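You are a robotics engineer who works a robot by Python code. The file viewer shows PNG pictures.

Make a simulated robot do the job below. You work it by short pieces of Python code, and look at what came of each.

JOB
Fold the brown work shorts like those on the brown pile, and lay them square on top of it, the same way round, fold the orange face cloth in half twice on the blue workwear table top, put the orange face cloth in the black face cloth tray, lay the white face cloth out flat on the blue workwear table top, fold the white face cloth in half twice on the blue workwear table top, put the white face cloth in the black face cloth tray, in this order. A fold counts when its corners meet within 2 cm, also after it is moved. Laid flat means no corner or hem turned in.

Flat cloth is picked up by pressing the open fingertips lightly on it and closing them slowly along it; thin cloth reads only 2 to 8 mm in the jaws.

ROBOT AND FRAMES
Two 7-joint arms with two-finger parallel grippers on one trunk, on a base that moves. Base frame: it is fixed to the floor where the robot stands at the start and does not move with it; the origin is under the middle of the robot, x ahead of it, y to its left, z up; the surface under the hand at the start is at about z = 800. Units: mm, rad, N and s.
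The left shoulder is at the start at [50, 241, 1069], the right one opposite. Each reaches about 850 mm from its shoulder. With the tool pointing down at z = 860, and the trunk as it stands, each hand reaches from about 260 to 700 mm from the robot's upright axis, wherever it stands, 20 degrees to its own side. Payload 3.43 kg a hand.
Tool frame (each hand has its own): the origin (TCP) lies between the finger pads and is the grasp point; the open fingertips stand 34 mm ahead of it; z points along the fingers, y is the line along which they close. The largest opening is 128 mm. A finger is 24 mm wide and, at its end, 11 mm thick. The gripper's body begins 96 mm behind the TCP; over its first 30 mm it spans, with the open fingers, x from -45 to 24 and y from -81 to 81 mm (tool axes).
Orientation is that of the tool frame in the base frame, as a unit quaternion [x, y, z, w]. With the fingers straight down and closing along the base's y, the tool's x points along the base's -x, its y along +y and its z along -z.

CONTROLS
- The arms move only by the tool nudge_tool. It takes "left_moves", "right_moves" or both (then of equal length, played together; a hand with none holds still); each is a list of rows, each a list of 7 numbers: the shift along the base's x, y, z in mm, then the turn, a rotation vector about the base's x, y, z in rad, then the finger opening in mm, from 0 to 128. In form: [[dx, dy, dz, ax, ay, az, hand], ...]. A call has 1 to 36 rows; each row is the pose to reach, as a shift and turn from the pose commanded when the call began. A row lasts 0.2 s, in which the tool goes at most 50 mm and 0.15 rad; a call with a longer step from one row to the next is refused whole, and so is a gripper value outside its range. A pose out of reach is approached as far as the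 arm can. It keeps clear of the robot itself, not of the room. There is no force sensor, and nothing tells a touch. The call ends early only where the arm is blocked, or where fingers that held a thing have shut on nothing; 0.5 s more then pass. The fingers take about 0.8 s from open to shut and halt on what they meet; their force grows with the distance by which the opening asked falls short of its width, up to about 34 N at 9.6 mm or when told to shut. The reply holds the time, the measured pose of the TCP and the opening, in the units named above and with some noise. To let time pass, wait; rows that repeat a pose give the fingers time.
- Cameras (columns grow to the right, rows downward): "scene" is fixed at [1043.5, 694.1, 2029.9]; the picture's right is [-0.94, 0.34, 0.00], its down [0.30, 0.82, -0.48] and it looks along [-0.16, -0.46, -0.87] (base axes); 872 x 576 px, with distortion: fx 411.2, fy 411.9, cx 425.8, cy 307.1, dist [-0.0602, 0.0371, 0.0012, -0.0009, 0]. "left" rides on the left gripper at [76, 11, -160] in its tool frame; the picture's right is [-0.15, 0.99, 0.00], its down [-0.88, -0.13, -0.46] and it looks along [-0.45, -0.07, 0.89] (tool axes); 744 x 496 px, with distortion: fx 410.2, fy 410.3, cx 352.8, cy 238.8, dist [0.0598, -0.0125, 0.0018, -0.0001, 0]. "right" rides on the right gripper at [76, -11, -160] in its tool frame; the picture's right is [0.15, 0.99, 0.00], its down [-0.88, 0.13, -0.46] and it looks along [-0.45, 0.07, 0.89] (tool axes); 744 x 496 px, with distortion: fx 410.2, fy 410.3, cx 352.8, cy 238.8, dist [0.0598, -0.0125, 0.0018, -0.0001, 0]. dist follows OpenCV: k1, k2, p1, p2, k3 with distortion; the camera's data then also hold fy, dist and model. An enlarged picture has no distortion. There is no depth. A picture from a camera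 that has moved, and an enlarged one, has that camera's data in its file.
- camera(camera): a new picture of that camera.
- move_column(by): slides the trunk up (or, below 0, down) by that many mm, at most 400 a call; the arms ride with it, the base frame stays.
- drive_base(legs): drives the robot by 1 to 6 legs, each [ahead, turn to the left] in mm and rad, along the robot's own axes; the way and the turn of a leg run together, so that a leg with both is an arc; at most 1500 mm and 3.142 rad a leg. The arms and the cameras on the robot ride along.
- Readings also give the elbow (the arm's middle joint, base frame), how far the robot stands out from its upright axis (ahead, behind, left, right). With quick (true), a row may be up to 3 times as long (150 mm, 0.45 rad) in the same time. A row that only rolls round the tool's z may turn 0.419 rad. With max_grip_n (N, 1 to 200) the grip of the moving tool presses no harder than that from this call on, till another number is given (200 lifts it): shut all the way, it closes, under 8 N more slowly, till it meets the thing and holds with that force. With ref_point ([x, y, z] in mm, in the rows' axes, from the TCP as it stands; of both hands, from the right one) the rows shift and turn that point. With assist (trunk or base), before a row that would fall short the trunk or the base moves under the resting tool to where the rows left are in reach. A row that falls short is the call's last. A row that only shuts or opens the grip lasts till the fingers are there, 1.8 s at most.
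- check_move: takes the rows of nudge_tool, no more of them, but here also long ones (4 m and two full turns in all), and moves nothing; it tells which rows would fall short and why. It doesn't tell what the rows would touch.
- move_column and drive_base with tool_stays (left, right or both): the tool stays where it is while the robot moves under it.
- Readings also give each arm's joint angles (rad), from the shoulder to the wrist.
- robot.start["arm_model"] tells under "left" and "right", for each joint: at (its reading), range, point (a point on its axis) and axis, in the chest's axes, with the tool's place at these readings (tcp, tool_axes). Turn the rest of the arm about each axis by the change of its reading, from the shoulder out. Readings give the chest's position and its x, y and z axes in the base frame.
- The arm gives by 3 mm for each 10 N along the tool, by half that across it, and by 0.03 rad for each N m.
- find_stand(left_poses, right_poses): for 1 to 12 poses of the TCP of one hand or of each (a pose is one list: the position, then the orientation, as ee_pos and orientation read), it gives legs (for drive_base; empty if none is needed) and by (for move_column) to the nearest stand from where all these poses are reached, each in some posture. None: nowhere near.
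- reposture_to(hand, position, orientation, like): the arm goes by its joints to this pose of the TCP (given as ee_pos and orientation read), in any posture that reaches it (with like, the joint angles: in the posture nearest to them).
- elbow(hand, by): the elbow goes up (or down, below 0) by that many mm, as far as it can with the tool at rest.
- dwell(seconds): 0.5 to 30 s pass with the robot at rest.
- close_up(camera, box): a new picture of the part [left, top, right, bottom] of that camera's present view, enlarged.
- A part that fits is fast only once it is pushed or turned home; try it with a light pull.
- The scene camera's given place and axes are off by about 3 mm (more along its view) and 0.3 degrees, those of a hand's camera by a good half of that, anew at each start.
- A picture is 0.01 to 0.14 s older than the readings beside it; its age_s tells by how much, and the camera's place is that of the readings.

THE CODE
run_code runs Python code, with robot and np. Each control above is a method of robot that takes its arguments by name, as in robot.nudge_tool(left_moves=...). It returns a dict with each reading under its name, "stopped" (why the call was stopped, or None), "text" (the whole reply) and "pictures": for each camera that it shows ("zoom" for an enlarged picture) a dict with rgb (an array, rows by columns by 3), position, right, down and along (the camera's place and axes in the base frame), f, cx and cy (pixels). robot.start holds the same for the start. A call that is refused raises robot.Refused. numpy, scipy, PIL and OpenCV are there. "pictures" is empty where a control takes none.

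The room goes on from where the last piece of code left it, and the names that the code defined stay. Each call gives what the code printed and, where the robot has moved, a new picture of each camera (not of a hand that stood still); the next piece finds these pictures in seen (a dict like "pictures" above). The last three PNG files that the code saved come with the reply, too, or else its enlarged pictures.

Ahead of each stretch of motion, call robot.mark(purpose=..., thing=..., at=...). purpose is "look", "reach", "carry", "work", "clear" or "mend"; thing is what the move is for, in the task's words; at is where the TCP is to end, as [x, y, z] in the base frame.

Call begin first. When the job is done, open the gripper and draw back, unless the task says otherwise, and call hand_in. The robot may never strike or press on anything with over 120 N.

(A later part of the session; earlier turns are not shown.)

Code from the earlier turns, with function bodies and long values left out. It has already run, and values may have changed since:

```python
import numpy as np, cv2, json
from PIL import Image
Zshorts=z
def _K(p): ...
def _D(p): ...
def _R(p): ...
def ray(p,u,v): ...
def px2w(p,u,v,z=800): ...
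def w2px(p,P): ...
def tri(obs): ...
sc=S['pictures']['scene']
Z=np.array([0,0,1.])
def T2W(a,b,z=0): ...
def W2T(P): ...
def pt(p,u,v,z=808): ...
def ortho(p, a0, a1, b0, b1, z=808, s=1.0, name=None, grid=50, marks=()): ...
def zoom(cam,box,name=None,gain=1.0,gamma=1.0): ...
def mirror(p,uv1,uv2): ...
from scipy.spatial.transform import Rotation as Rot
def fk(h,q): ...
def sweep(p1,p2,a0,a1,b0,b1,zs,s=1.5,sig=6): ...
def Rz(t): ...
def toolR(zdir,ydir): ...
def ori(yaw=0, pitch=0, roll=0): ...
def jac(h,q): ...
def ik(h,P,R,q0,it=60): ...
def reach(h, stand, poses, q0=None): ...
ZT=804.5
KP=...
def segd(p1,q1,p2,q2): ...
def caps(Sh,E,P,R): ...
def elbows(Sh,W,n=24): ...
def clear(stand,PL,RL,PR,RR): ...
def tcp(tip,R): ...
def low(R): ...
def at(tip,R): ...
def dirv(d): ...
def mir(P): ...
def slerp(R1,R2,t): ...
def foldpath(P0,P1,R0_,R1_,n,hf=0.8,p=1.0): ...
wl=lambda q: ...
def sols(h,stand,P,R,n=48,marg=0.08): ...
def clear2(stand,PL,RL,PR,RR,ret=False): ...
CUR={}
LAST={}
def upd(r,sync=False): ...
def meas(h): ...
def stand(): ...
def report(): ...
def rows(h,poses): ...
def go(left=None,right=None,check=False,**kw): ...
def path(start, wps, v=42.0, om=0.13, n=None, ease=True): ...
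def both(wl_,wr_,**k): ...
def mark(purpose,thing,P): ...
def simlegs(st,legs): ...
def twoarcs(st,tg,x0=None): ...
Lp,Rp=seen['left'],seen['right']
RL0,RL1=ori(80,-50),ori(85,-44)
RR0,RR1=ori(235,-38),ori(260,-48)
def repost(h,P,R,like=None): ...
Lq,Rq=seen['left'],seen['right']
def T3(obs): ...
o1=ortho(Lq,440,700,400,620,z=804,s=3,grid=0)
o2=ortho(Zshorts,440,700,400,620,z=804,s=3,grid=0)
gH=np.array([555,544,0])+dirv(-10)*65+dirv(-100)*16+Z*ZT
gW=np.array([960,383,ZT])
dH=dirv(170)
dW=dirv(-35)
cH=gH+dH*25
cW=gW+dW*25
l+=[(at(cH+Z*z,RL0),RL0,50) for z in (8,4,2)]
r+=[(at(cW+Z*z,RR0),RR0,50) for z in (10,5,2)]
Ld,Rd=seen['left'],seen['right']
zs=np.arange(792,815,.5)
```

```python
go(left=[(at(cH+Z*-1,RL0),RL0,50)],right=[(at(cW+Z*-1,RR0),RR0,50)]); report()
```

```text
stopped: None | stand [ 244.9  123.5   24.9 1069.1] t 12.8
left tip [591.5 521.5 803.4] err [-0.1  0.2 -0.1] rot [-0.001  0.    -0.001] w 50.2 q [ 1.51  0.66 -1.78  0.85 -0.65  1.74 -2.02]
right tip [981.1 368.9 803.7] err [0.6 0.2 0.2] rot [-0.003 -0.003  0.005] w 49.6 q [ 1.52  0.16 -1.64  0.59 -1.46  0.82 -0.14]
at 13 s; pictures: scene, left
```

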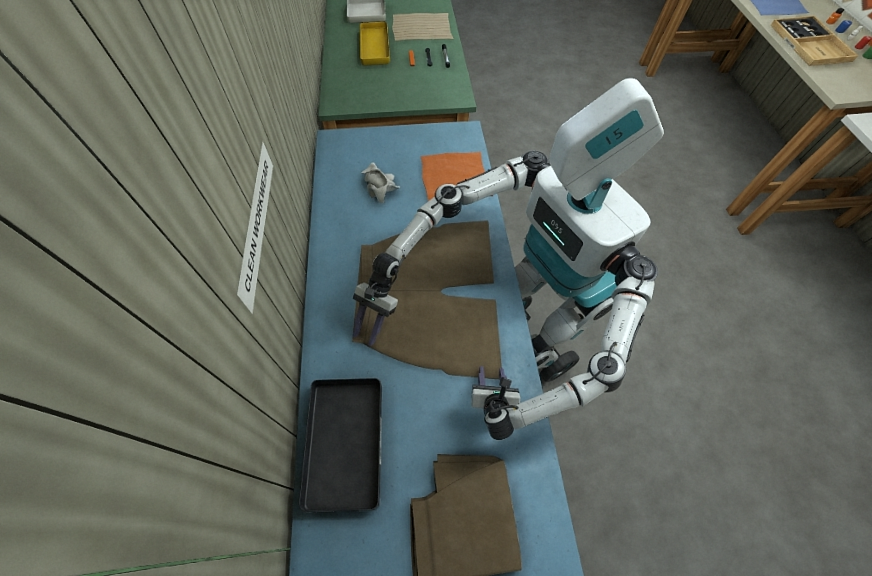

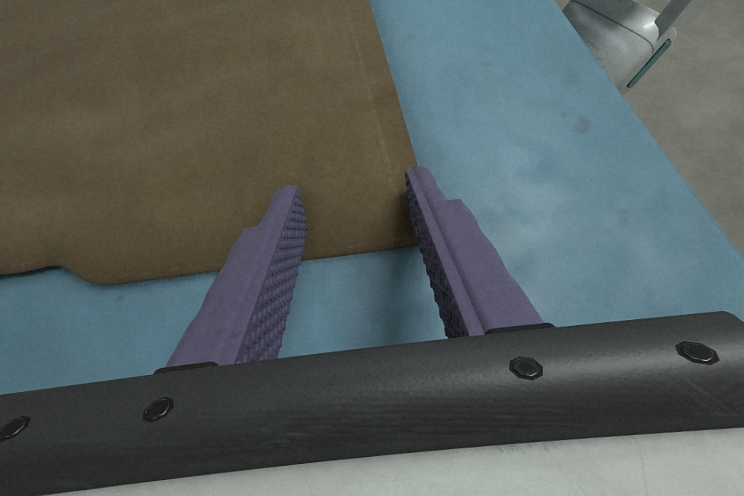

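```python
a2=zoom('left',[240,140,480,300],'a.png',1.5); b2=zoom('right',[240,130,480,290],'b.png',2.0)
def intool(p,h,u,v,y):
    P=np.array(LAST[h+'_ee_pos']);R=Rot.from_quat(LAST[h+'_orientation']).as_matrix();o,d=ray(p,u,v);o=R.T@(o-P);d=R.T@d
    return (o+d*(y-o[1])/d[1]).round(1)
for uv,y in [((177,143),-25.1),((211,277),-25.1),((514,93),25.1),((527,232),25.1)]: print(intool(a2,'left',*uv,y))
for uv,y in [((209,137),-24.8),((203,275),-24.8),((528,184),24.8),((501,320),24.8)]: print(intool(b2,'right',*uv,y))
Le=seen['left']
for p in (Lq,Ld,Le):
    g=ortho(p,440,500,480,540,z=804,s=4,grid=0).astype(np.float32).mean(2); g=cv2.GaussianBlur(g,(0,0),4)-cv2.GaussianBlur(g,(0,0),20); i=np.unravel_index(g[20:-20,20:-20].argmin(),(200,200)); print(500-(i[0]+20)/4,540-(i[1]+20)/4, W2T(p['position']).round(1))
```

```text
[ 13.5 -25.1  28. ]
[-11.5 -25.1  31.8]
[22.2 25.1  2.9]
[ 2.2 25.1  2.7]
[  6.3 -24.8  44.6]
[-30.3 -24.8  69.4]
[13.6 24.8 22.4]
[-8.  24.8 19.6]
462.0 504.0 [ 596.9  614.7 1056.5]
462.75 506.75 [596.4 614.2 998.4]
462.5 505.75 [596.4 614.1 995.2]
at 13 s; pictures: a.png, b.png
```

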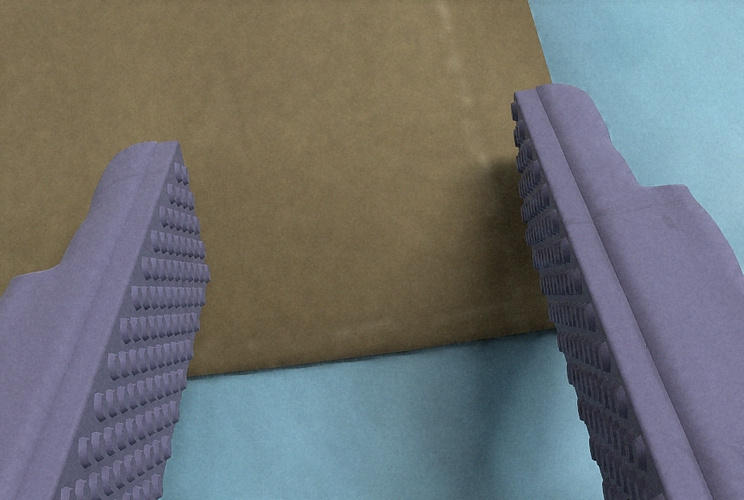

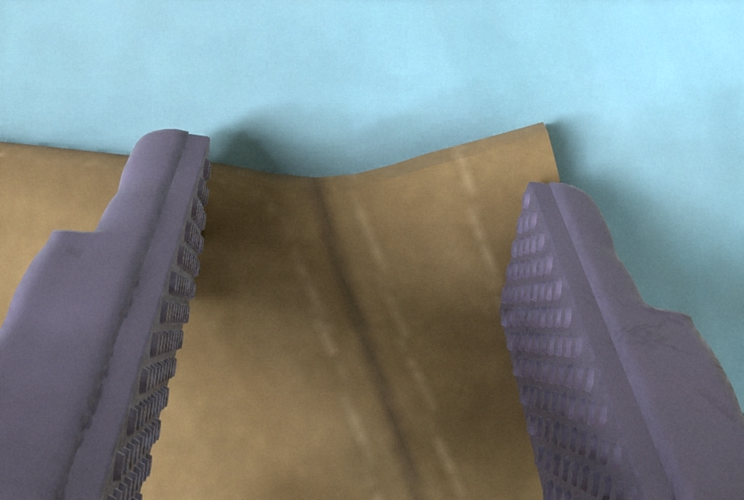

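```python
go(left=[(at(cH+Z*-4,RL0),RL0,50)],right=[(at(cW+Z*-4,RR0),RR0,50)]); report()
a2=zoom('left',[240,140,480,300],'a.png',1.5); b2=zoom('right',[240,130,480,290],'b.png',2.0)
```

```text
stopped: None | stand [ 244.9  123.5   24.9 1069.2] t 13.3
left tip [591.4 521.2 802.6] err [-0.2 -0.1  2.1] rot [-0.004  0.    -0.001] w 50.2 q [ 1.5   0.65 -1.78  0.85 -0.65  1.74 -2.02]
right tip [980.9 368.8 802.9] err [0.4 0.1 2.4] rot [-0.002 -0.005  0.005] w 49.6 q [ 1.51  0.16 -1.64  0.59 -1.46  0.82 -0.14]
at 13 s; pictures: scene, a.png, b.png
```

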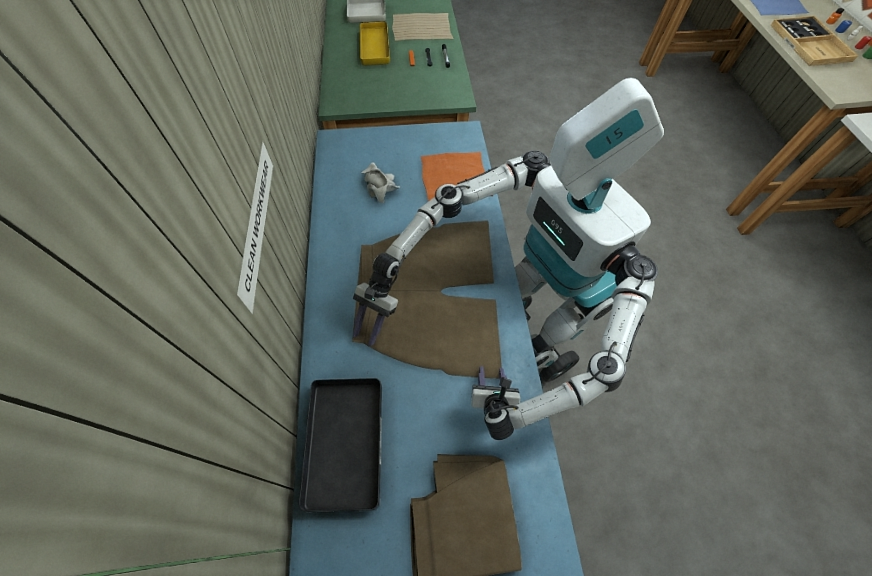

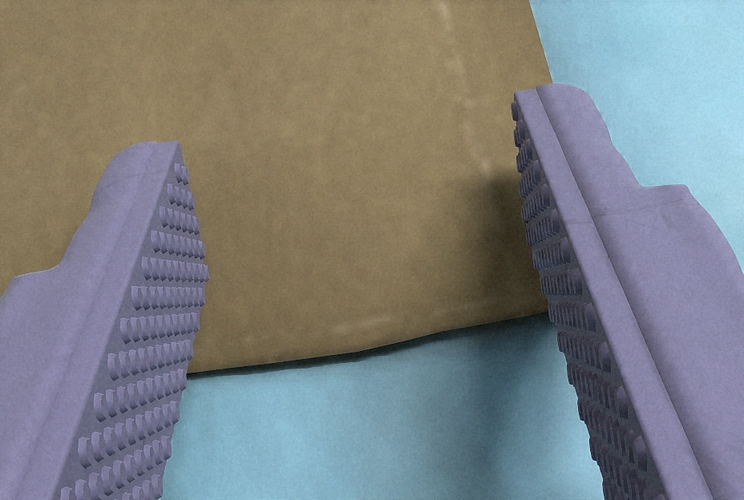

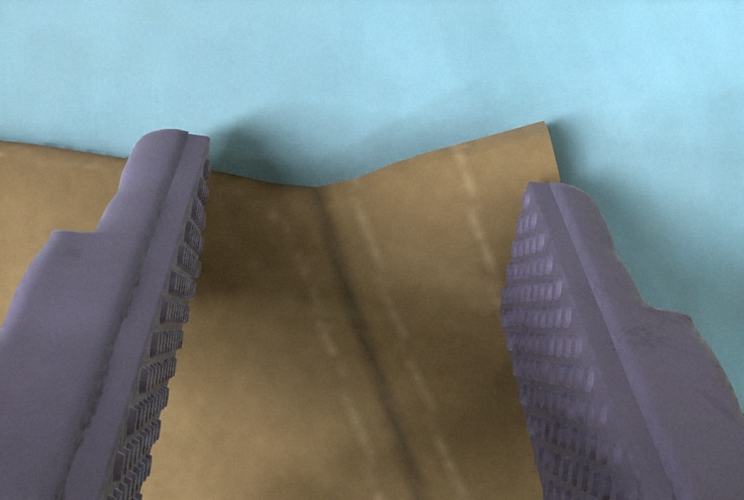

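```python
ZT=802.7
cH[2]=cW[2]=gH[2]=gW[2]=ZT
ws=[44,38,32,26,20,14,0,0,0]
l=[(at(cH-dH*min(22,(50-w)/2)-Z*1.2,RL0),RL0,w) for w in ws]; r=[(at(cW-dW*min(22,(50-w)/2)-Z*1.2,RR0),RR0,w) for w in ws]
mark('work','brown work shorts',l[-1][0])
go(left=l,right=r); report()
a2=zoom('left',[240,120,480,300],'a.png',1.5); b2=zoom('right',[240,120,480,300],'b.png',2.0)
```

```text
stopped: None | stand [ 244.9  123.5   24.9 1069.1] t 15.6
left tip [613.5 517.2 802.7] err [ 0.2 -0.3  1.2] rot [ 0.002  0.002 -0.005] w 3.4 q [ 1.49  0.55 -1.77  0.7  -0.66  1.79 -2.04]
right tip [963.1 380.5 803.2] err [ 0.7 -0.8  1.7] rot [-0.    -0.006  0.003] w 2.1 q [ 1.53  0.18 -1.68  0.7  -1.5   0.8  -0.01]
at 16 s; pictures: scene, right, left, a.png, b.png
```

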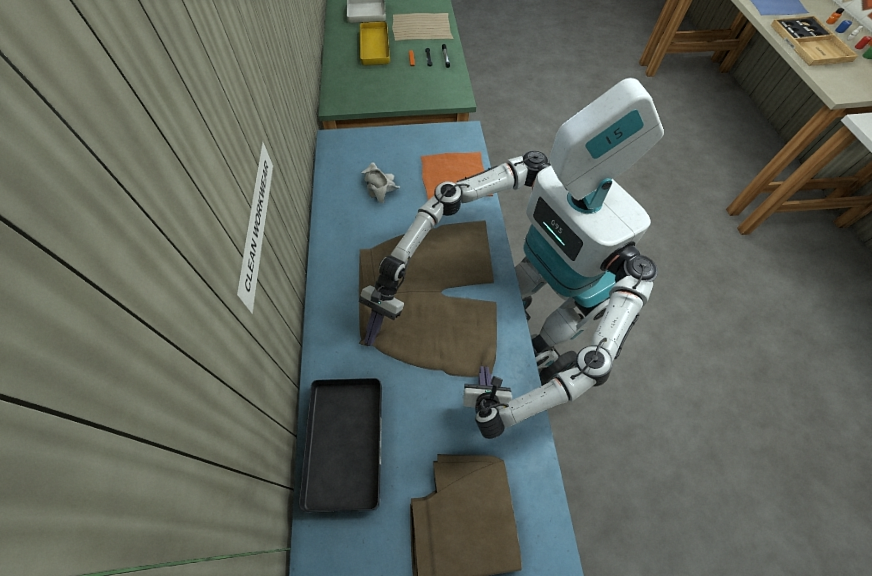

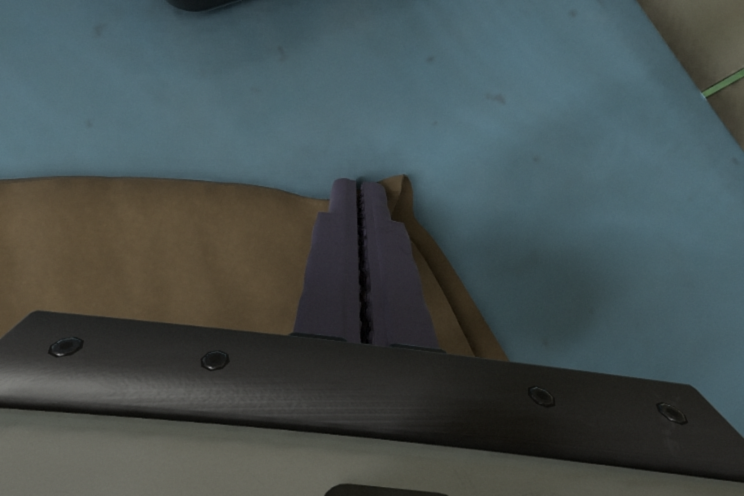

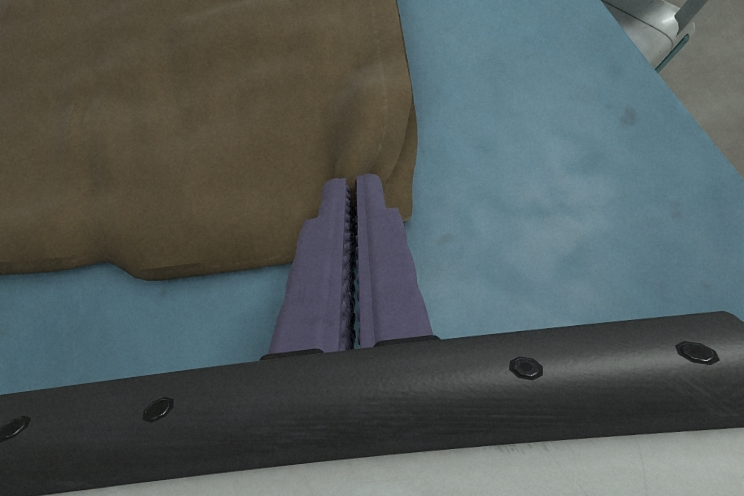

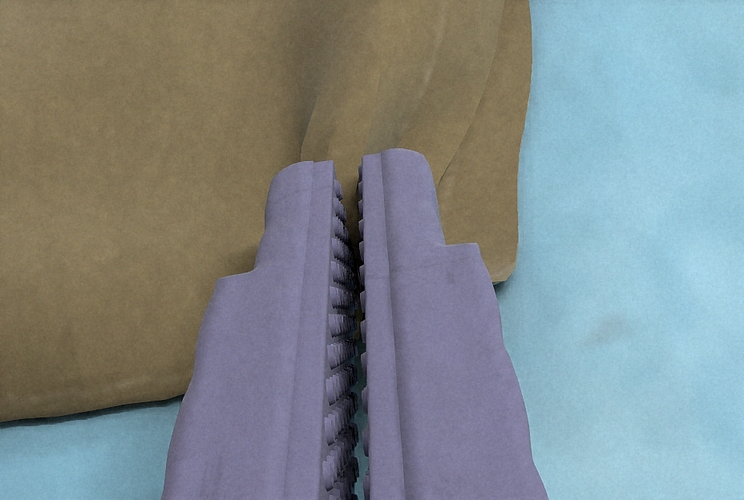

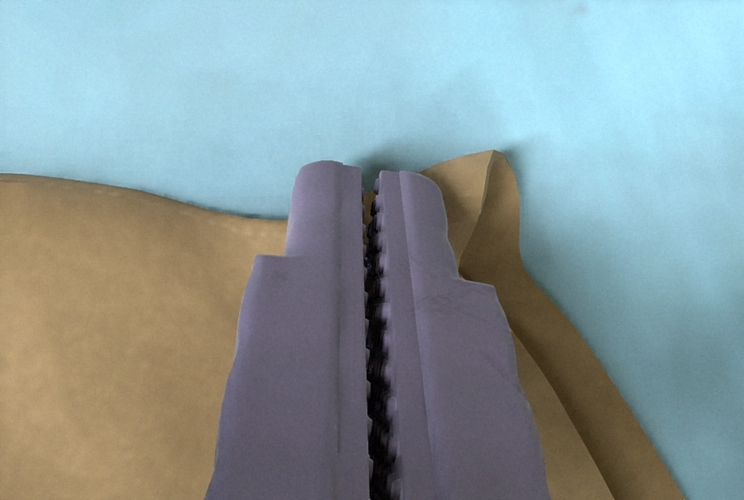

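```python
def sview(a0,a1,b0,b1,z=809,s=1.5,name='v.png',grid=50,gain=1.3,marks=()):
    c=[T2W(a,b,zz) for a in (a0,a1) for b in (b0,b1) for zz in (z,)]; uv=w2px(sc,c)
    box=[max(0,uv[:,0].min()-2),max(0,uv[:,1].min()-2),min(872,uv[:,0].max()+2),min(576,uv[:,1].max()+2)]
    zz=dict(zoom('scene',box)); z0=dict(zz); zz['rgb']=np.clip(zz['rgb']*gain,0,255).astype(np.uint8)
    ortho(zz,a0,a1,b0,b1,z=z,s=s,name=name,grid=grid,marks=marks); return z0
v0=sview(450,1080,-150,600,s=1.4)
pH=cH-dH*22; pW=cW-dW*22
FL=foldpath(pH,mir(pH)+Z*22,RL0,RL1,24,hf=.8); FR=foldpath(pW,mir(pW)+Z*22,RR0,RR1,24,hf=.85)
l=[(P,R,0) for P,R in FL]; r=[(P,R,0) for P,R in FR]
print(max(np.linalg.norm(a[0]-b[0]) for a,b in zip(l,l[1:])),[int(np.linalg.norm(a[0]+low(a[1])-b[0]-low(b[1]))) for a,b in zip(l,r)])
go(left=l,right=r,check=True)
```

```text
37.54093459673614 [373, 372, 371, 370, 369, 368, 368, 368, 367, 367, 367, 367, 367, 367, 367, 368, 368, 368, 369, 370, 371, 372, 373, 374]
every row is in reach
at 16 s; pictures: scene, v.png
```

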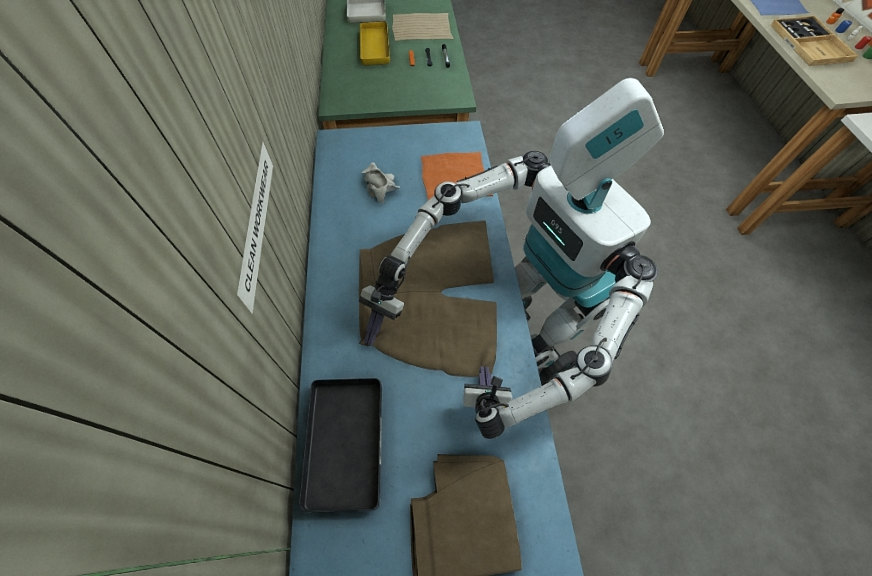

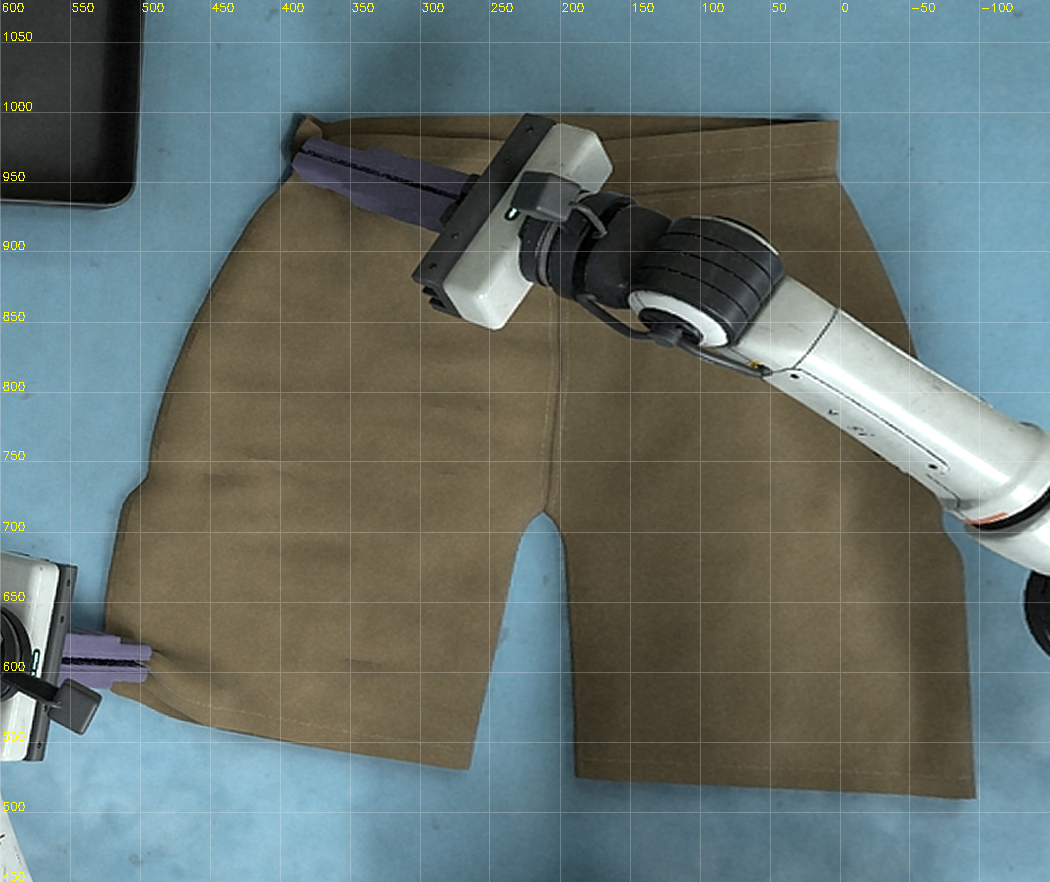

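```python
def rigid(src,dst):
    s=np.array(src,float)[:,:2];d=np.array(dst,float)[:,:2];a=s-s.mean(0);b=d-d.mean(0)
    t=np.arctan2((a[:,0]*b[:,1]-a[:,1]*b[:,0]).sum(),(a*b).sum());R=Rz(t)
    return lambda P:R@(np.array(P,float)-np.r_[s.mean(0),0])+np.r_[d.mean(0),0],np.degrees(t)
f,t=rigid([KP['WR'],KP['HRo']],[(994,1,0),(510,-96,0)]); print(t,f(mir(pH)),f(mir(pW)))
FL=foldpath(pH,f(mir(pH))+Z*22,RL0,RL1,24,hf=.8); FR=foldpath(pW,f(mir(pW))+Z*22,RR0,RR1,24,hf=.85)
l=[(P,R,0) for P,R in FL]; r=[(P,R,0) for P,R in FR]
mark('work','brown work shorts',l[-1][0])
go(left=l[:15],right=r[:15]); report()
v1=sview(450,1080,-150,600,s=1.4)
```

```text
2.473845690289199 [563.98730254 -78.22782707 802.7       ] [930.02843198   2.32514477 802.7       ]
stopped: None | stand [ 244.9  123.6   24.9 1069.2] t 19.2
left tip [ 581.2  127.7 1033.7] err [ 0.2 -0.   0.2] rot [0.001 0.    0.   ] w 3.4 q [ 2.06  0.28 -1.65  1.62 -0.48  1.07 -0.94]
right tip [941.  134.  963.6] err [-0.2  0.7  0.2] rot [-0.002 -0.001  0.002] w 2.1 q [ 1.71  1.   -1.47  1.32 -1.17  1.11 -0.53]
at 19 s; pictures: scene, right, left, v.png
```

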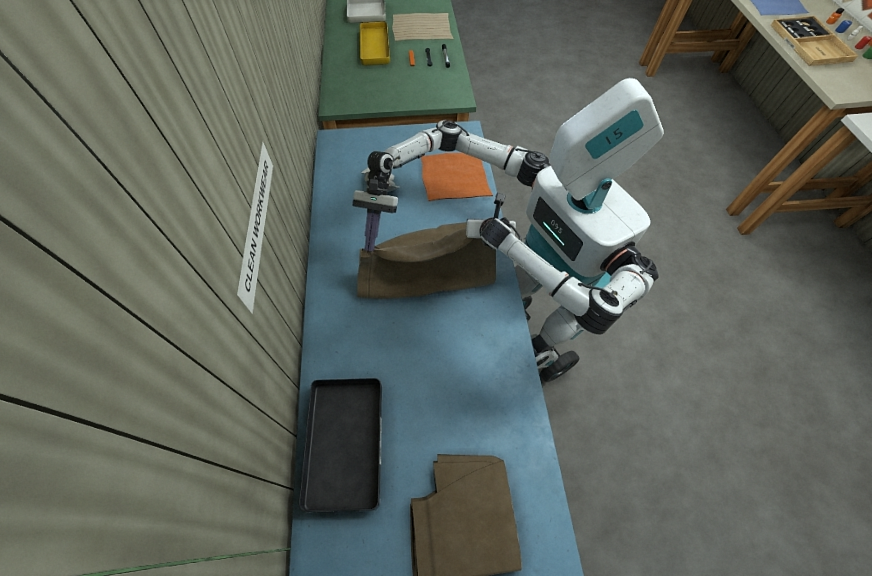

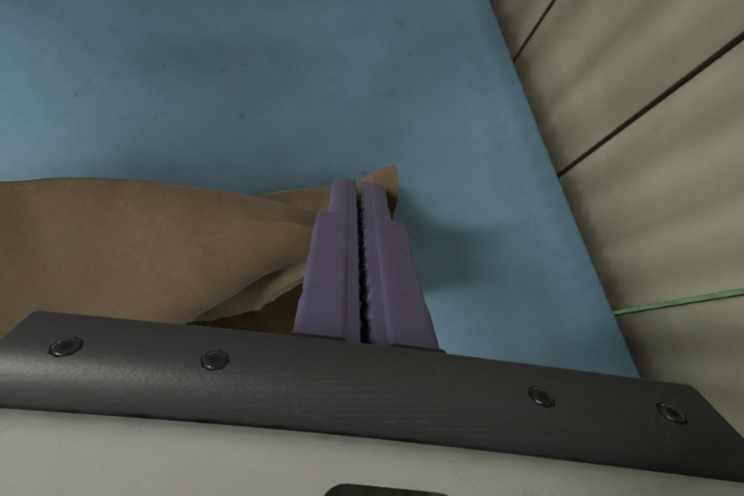

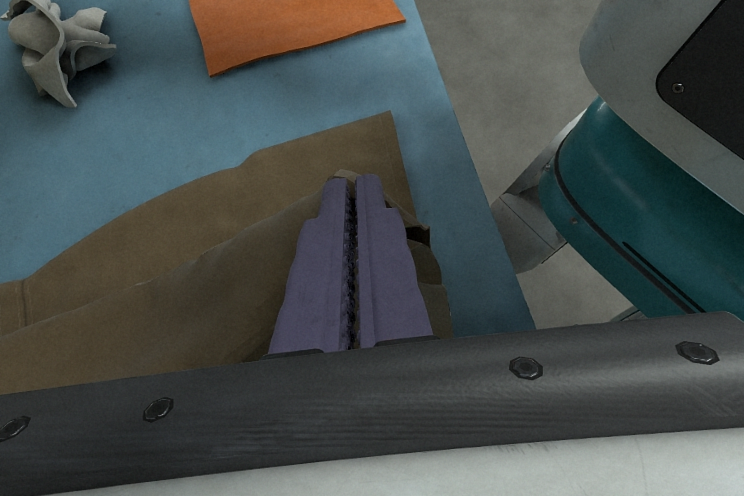

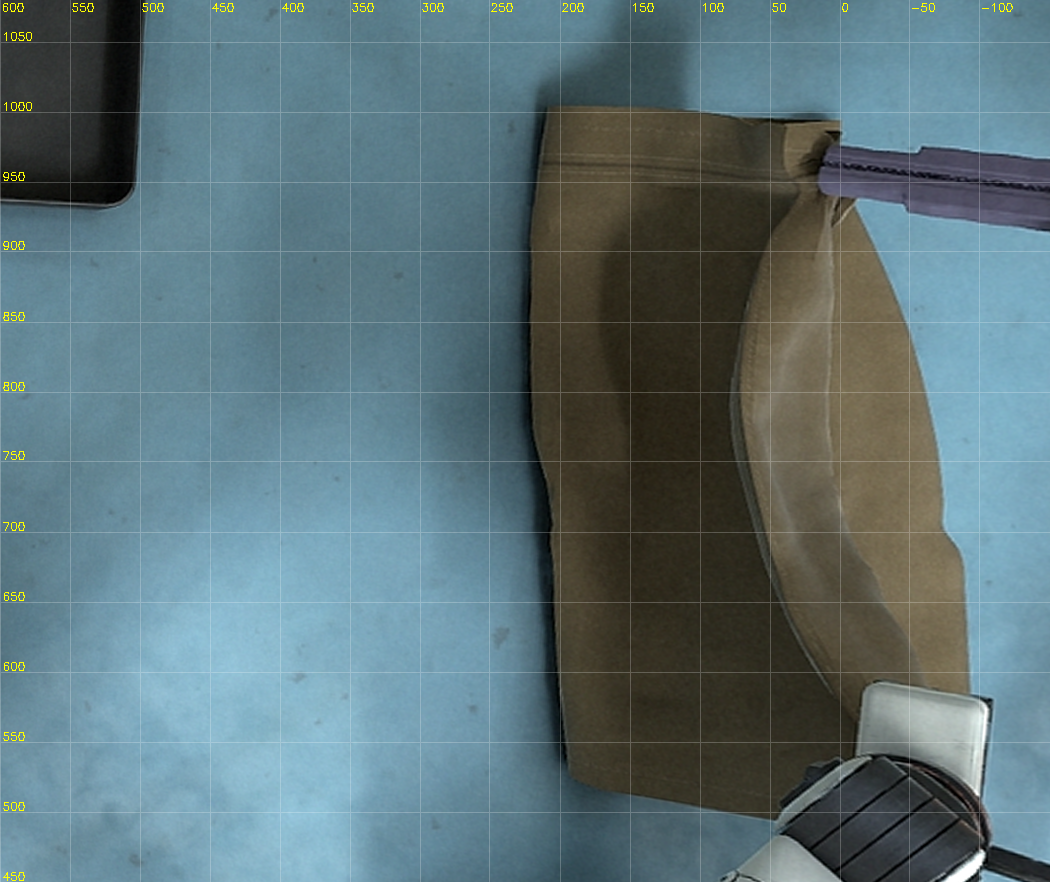

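```python
eH=f(mir(pH))+Z*22; eW=f(mir(pW))+Z*22
def finish(RLe,RRe,dl=np.zeros(3),dr=np.zeros(3)):
    l=[];r=[];n=9
    for i in range(n):
        t=(i+1)/n
        for out,F,h,Re,d in ((l,FL,'left',RLe,dl),(r,FR,'right',RRe,dr)):
            P,R=F[15+i]; tip=P+low(R)+d*t; R2=slerp(CUR[h][1],Re,t); out.append((at(tip,R2),R2,0))
    return l,r
for lp,rp in [(25,65),(35,65),(44,65),(35,55)]:
    l,r=finish(ori(85,-lp),ori(260,-rp)); print(lp,rp); go(left=l,right=r,check=True)
```

```text
25 65
left hand would fall short: row 7, 8, 9 (row 7: the arm would meet the robot's body; short by 22.0 mm and 0.035 rad; no clear posture reaches the last pose from here; it does with the tool turned by [-0.471, -0.192, 0.157] rad about the base axes; with assist the robot looks for a place from which the rows are in reach)
35 65
left hand would fall short: row 8, 9 (row 8: the arm would meet the robot's body; short by 7.0 mm and 0.0 rad; no clear posture reaches the last pose from here; it does with the tool turned by [-0.227, -0.087, 0.105] rad about the base axes; with assist the robot looks for a place from which the rows are in reach)
44 65
every row is in reach
35 55
left hand would fall short: row 8, 9 (row 8: the arm would meet the robot's body; short by 7.0 mm and 0.0 rad; no clear posture reaches the last pose from here; it does with the tool turned by [-0.227, -0.087, 0.105] rad about the base axes; with assist the robot looks for a place from which the rows are in reach)
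at 20 s; pictures: scene
```

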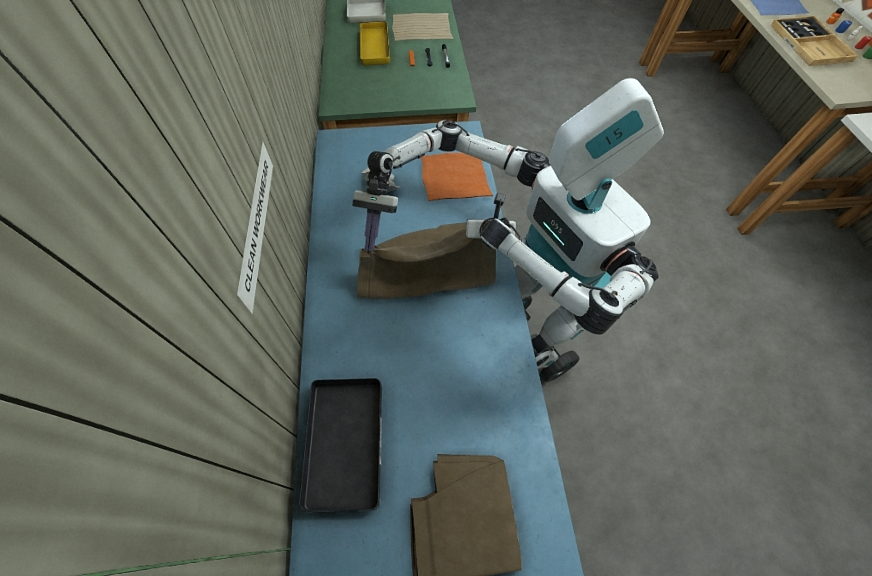

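```python
RLe,RRe=ori(86,-43),ori(262,-62)
l,r=finish(RLe,RRe,np.array([0,20,3.]),np.array([0,17,3.]))
go(left=l,right=r); report()
v1=sview(450,1080,-200,300,s=1.8)
```

```text
stopped: None | stand [ 244.9  123.6   24.9 1068.9] t 23.4
left tip [563.5 -58.  827.2] err [-0.5  0.3 -0.5] rot [-0.003 -0.001  0.   ] w 3.4 q [ 1.54 -0.22 -1.66  1.57 -1.33  0.77 -0.41]
right tip [930.7  19.2 827.9] err [ 0.6 -0.1  0.2] rot [-0.004 -0.003 -0.001] w 2.1 q [ 1.14  1.23 -1.3   1.13 -0.54  1.07 -1.52]
at 24 s; pictures: scene, right, left, v.png
```

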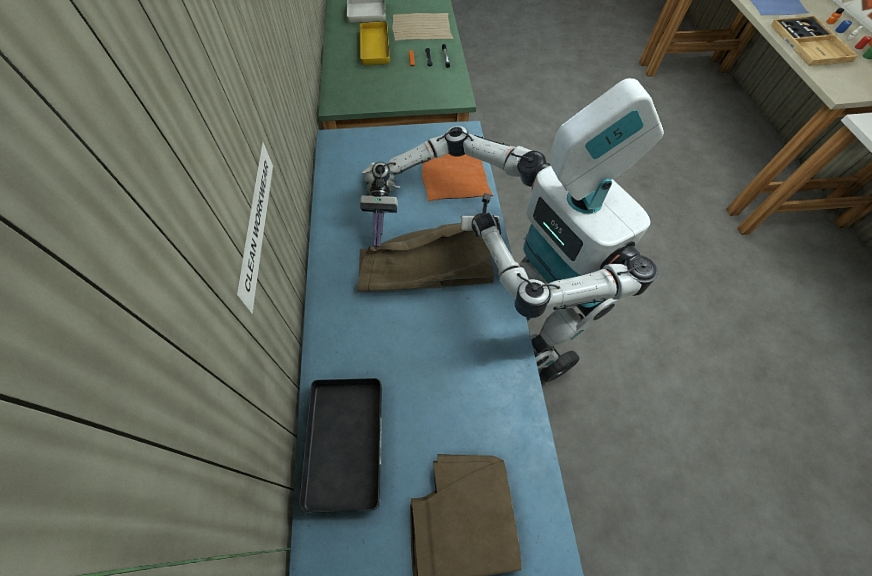

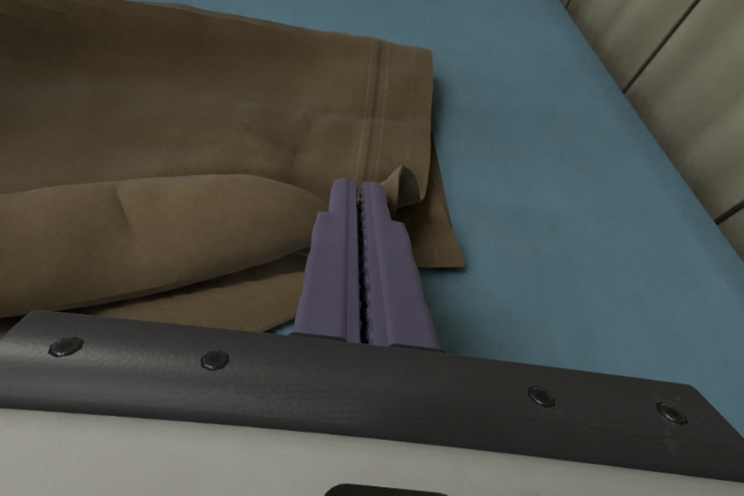

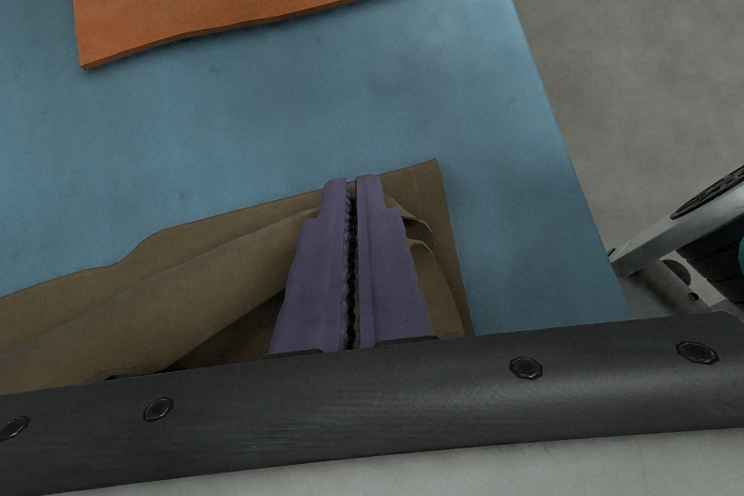

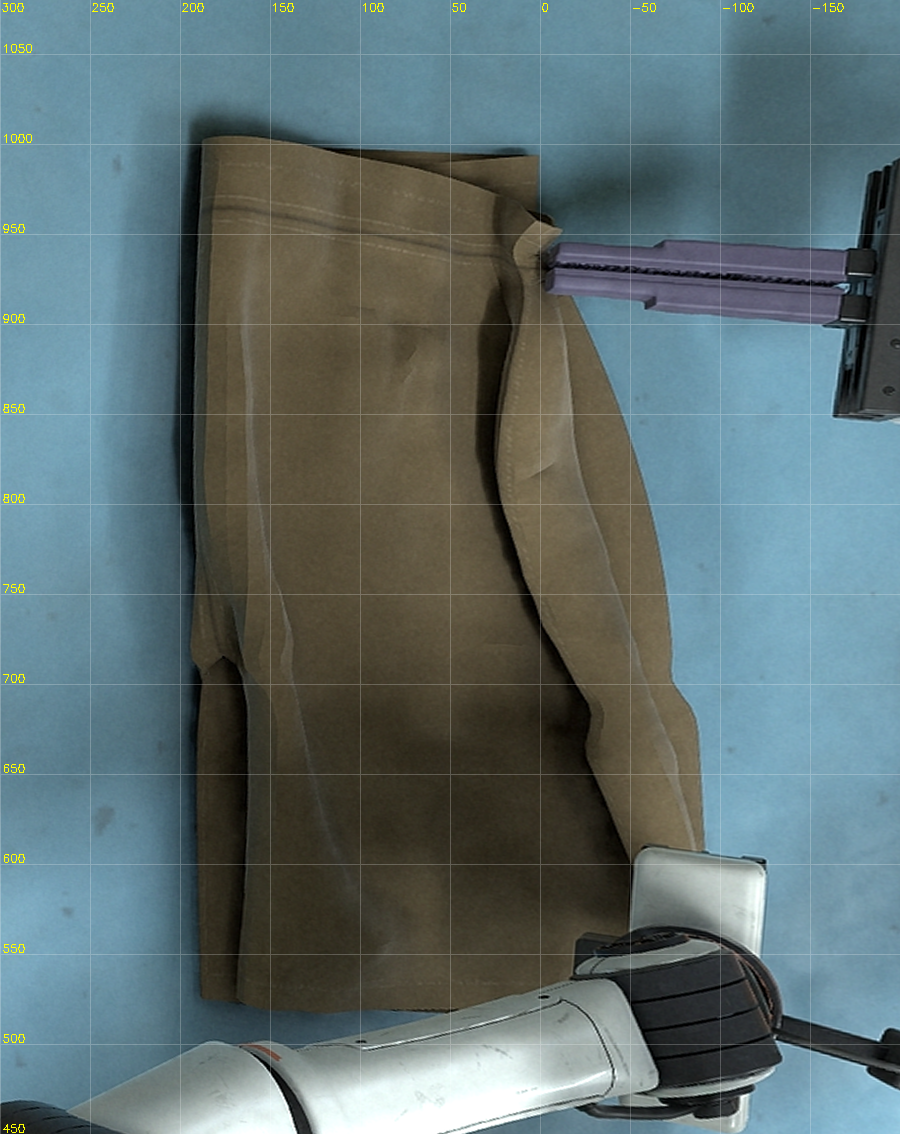

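```python
za=zoom('scene',[345,225,445,300],'a.png',1.7,.9)
zb=zoom('scene',[420,240,510,300],'b.png',1.9,.9)
zc=zoom('right',[200,0,560,290],'c.png',2.0,.9)
```

```text
at 24 s; pictures: a.png, b.png, c.png
```

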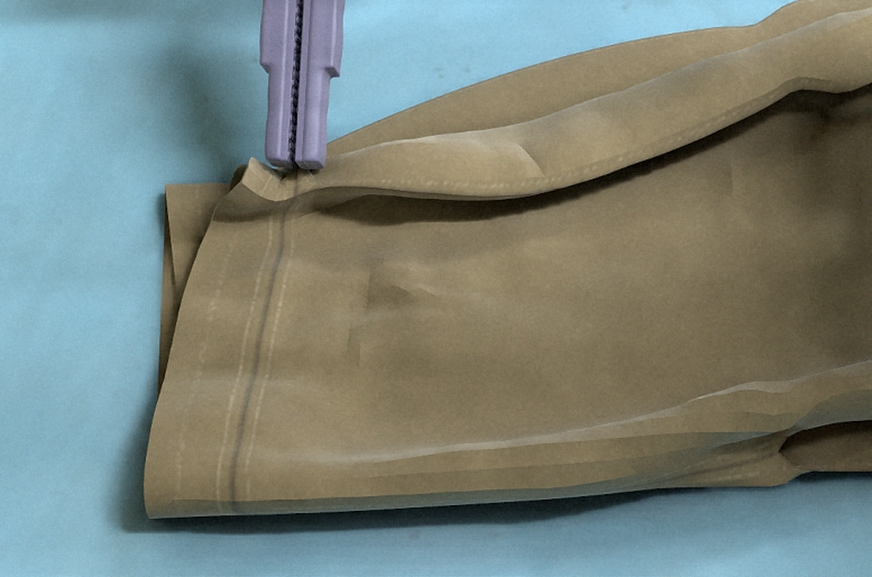

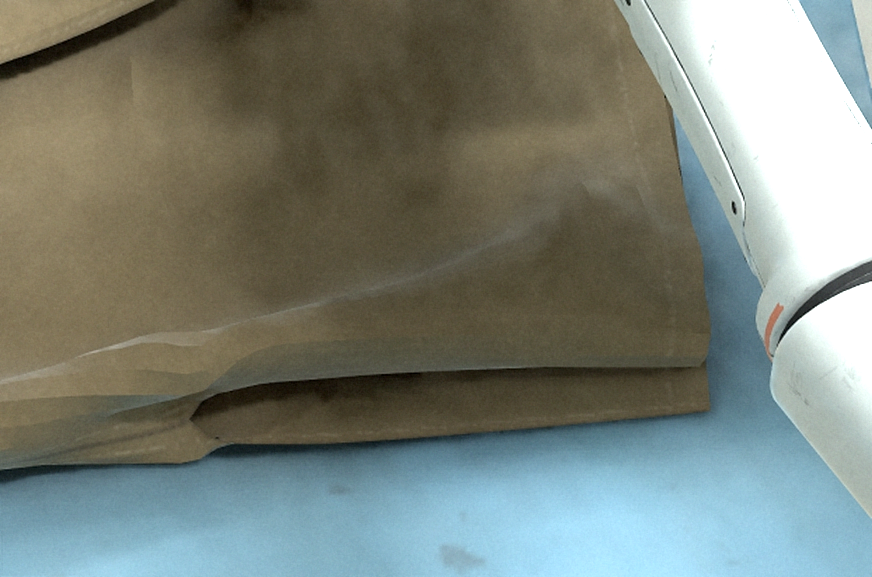

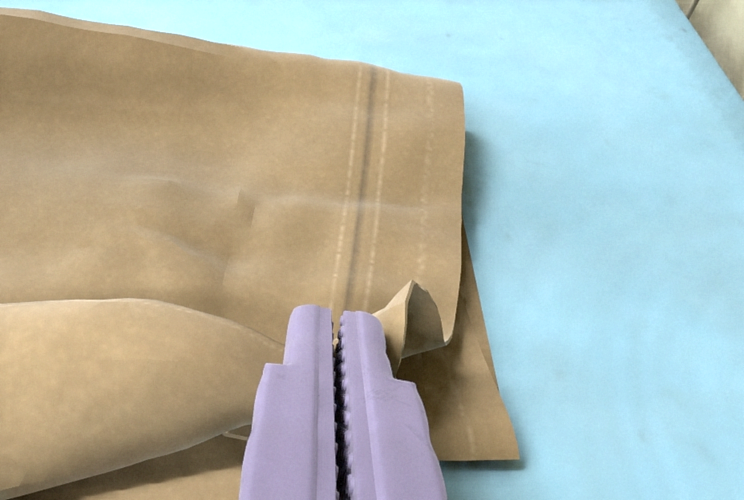

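```python
print('lower corner',T3([(za,165,184),(zc,520,459)]))
print('curl tip',T3([(za,251,158),(zc,412,281)]))
print('curl bottom',T3([(za,215,212),(zc,452,342)]))
print('fold seam',T3([(za,233,490),(zc,374,68)]),T3([(za,145,490),(zc,462,84)]))
print('fold extreme',pt(za,150,517,812),pt(za,150,517,818))
print('inner hem', pt(zb,708,411,806),pt(zb,707,365,815))
```

```text
lower corner (array([994.2,   1.9, 811.2]), array([1.1, 1.1]))
curl tip (array([949.4,  27.9, 860.6]), array([2.7, 2.7]))
curl bottom (array([970.3,  33.5, 829.2]), array([2.9, 2.9]))
fold seam (array([963.5, 187.7, 828. ]), array([1.7, 1.7])) (array([1002.8,  183.4,  826.8]), array([1.7, 1.7]))
fold extreme [1001.   189.2  812. ] [1000.2  192.9  818. ]
inner hem [524.9 186.8 806. ] [524.2 172.5 815. ]
at 24 s; pictures: none, as the robot has not moved
```

```python
def tipof(h): return CUR[h][0]+low(CUR[h][1])
tl,tr=tipof('left'),tipof('right')
tl1=tl+[0,13,2]; tr1=tr+[3,3,0]
l=[(at(tl+[0,6,10],RLe),RLe,0),(at(tl1+[0,0,6],RLe),RLe,0),(at(tl1,RLe),RLe,0)]; r=[(at(tr+[1,1,3],RRe),RRe,0),(at(tr1,RRe),RRe,0),(at(tr1,RRe),RRe,0)]
mark('work','brown work shorts',l[-1][0])
for w in (15,30,45,55):
    l.append((at(tl1+[-w*.36,0,0],RLe),RLe,w)); r.append((at(tr1+[w*.36,0,0],RRe),RRe,w))
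go(left=l,right=r)
tl,tr=tipof('left'),tipof('right')
Rl2,Rr2=ori(88,-35),ori(265,-40)
l,r=both([(at(tl+[0,-3,45],RLe),RLe,55),(at(tl+[70,110,140],Rl2),Rl2,55)],[(at(tr+[0,-35,25],RRe),RRe,55),(at(tr+[-70,-130,120],Rr2),Rr2,55)],v=35)
mark('clear','brown work shorts',l[-1][0])
go(left=l,right=r); report()
v1=sview(450,1080,-200,300,s=1.8)
```

```text
stopped: None | stand [ 244.9  123.5   24.9 1068.3] t 27.4
left tip [613.9  65.2 969.7] err [-0.3  0.4 -0. ] rot [-0.004  0.003 -0.   ] w 55.4 q [ 1.78 -0.02 -1.39  1.49 -1.07  1.22 -0.52]
right tip [ 883.1 -108.1  948.1] err [ 0.3 -0.4  0.4] rot [ 0.    -0.006 -0.001] w 55.2 q [ 1.64  1.39 -1.32  1.21 -1.02  1.59 -1.14]
at 27 s; pictures: scene, right, left, v.png
```

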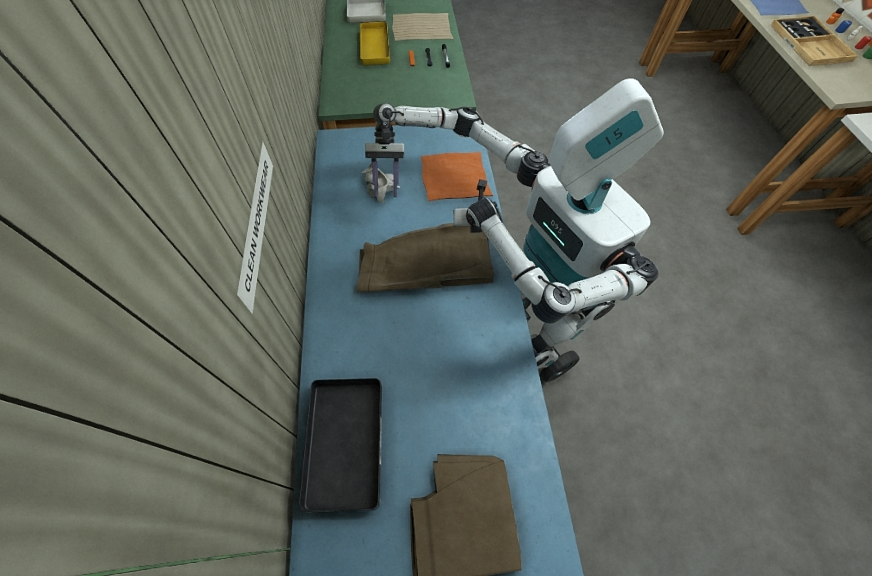

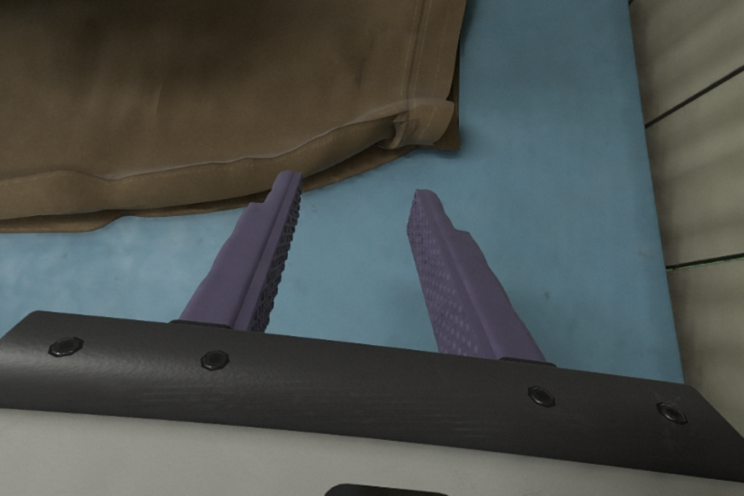

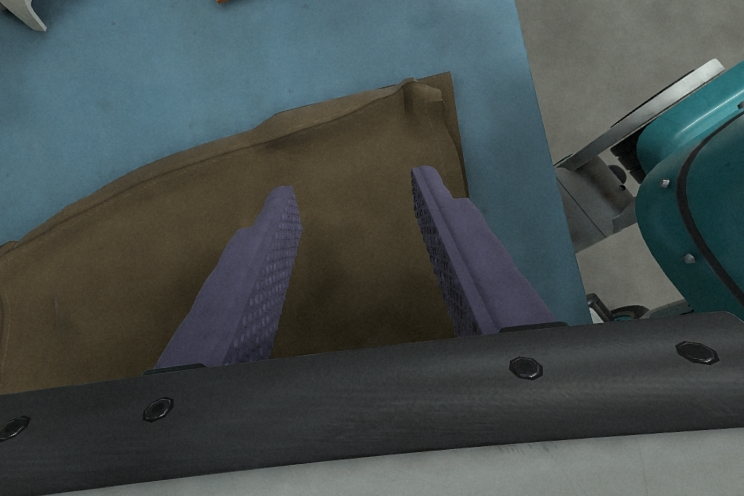

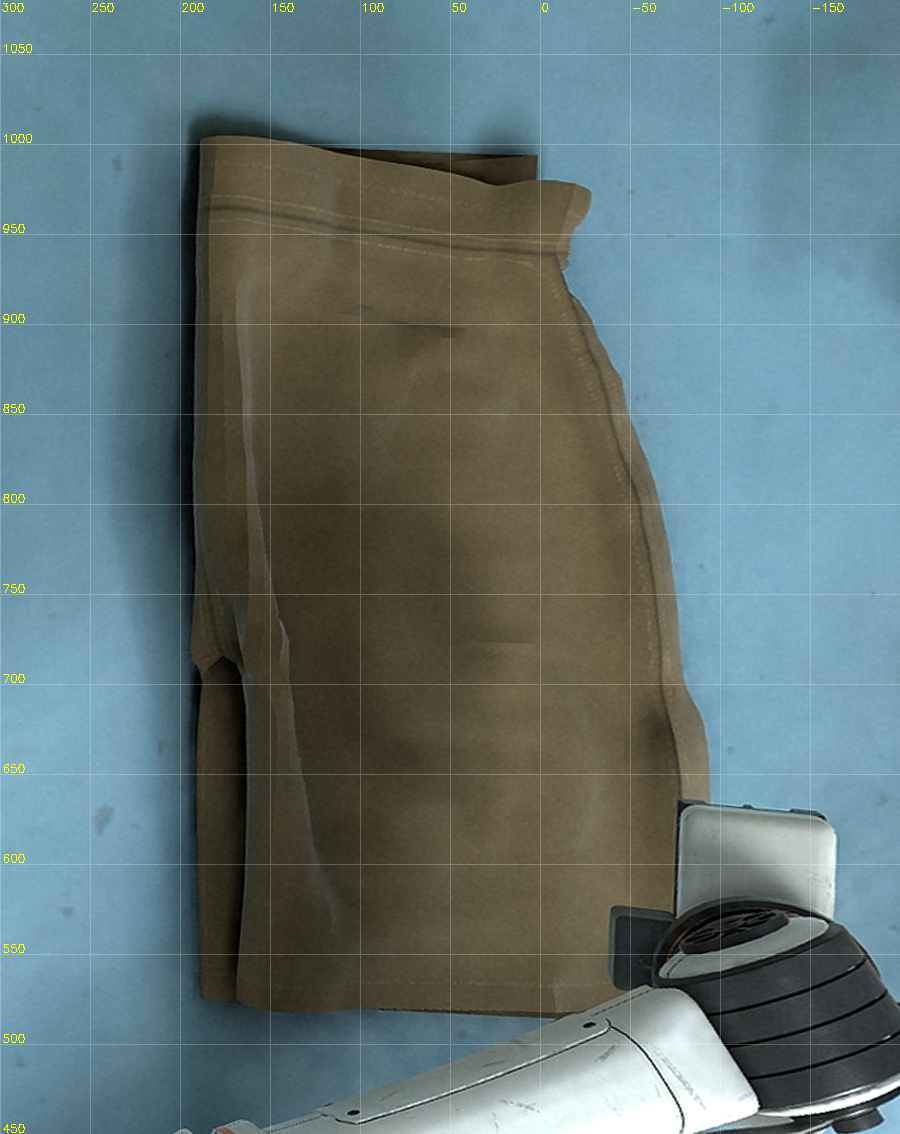

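```python
zl=zoom('left',[230,30,490,200],'a.png',1.7,.9)
zr=zoom('right',[270,40,510,200],'b.png',2.0,.9)
za=zoom('scene',[345,215,445,295],'c.png',1.7,.9)
```

```text
at 27 s; pictures: a.png, b.png, c.png
```

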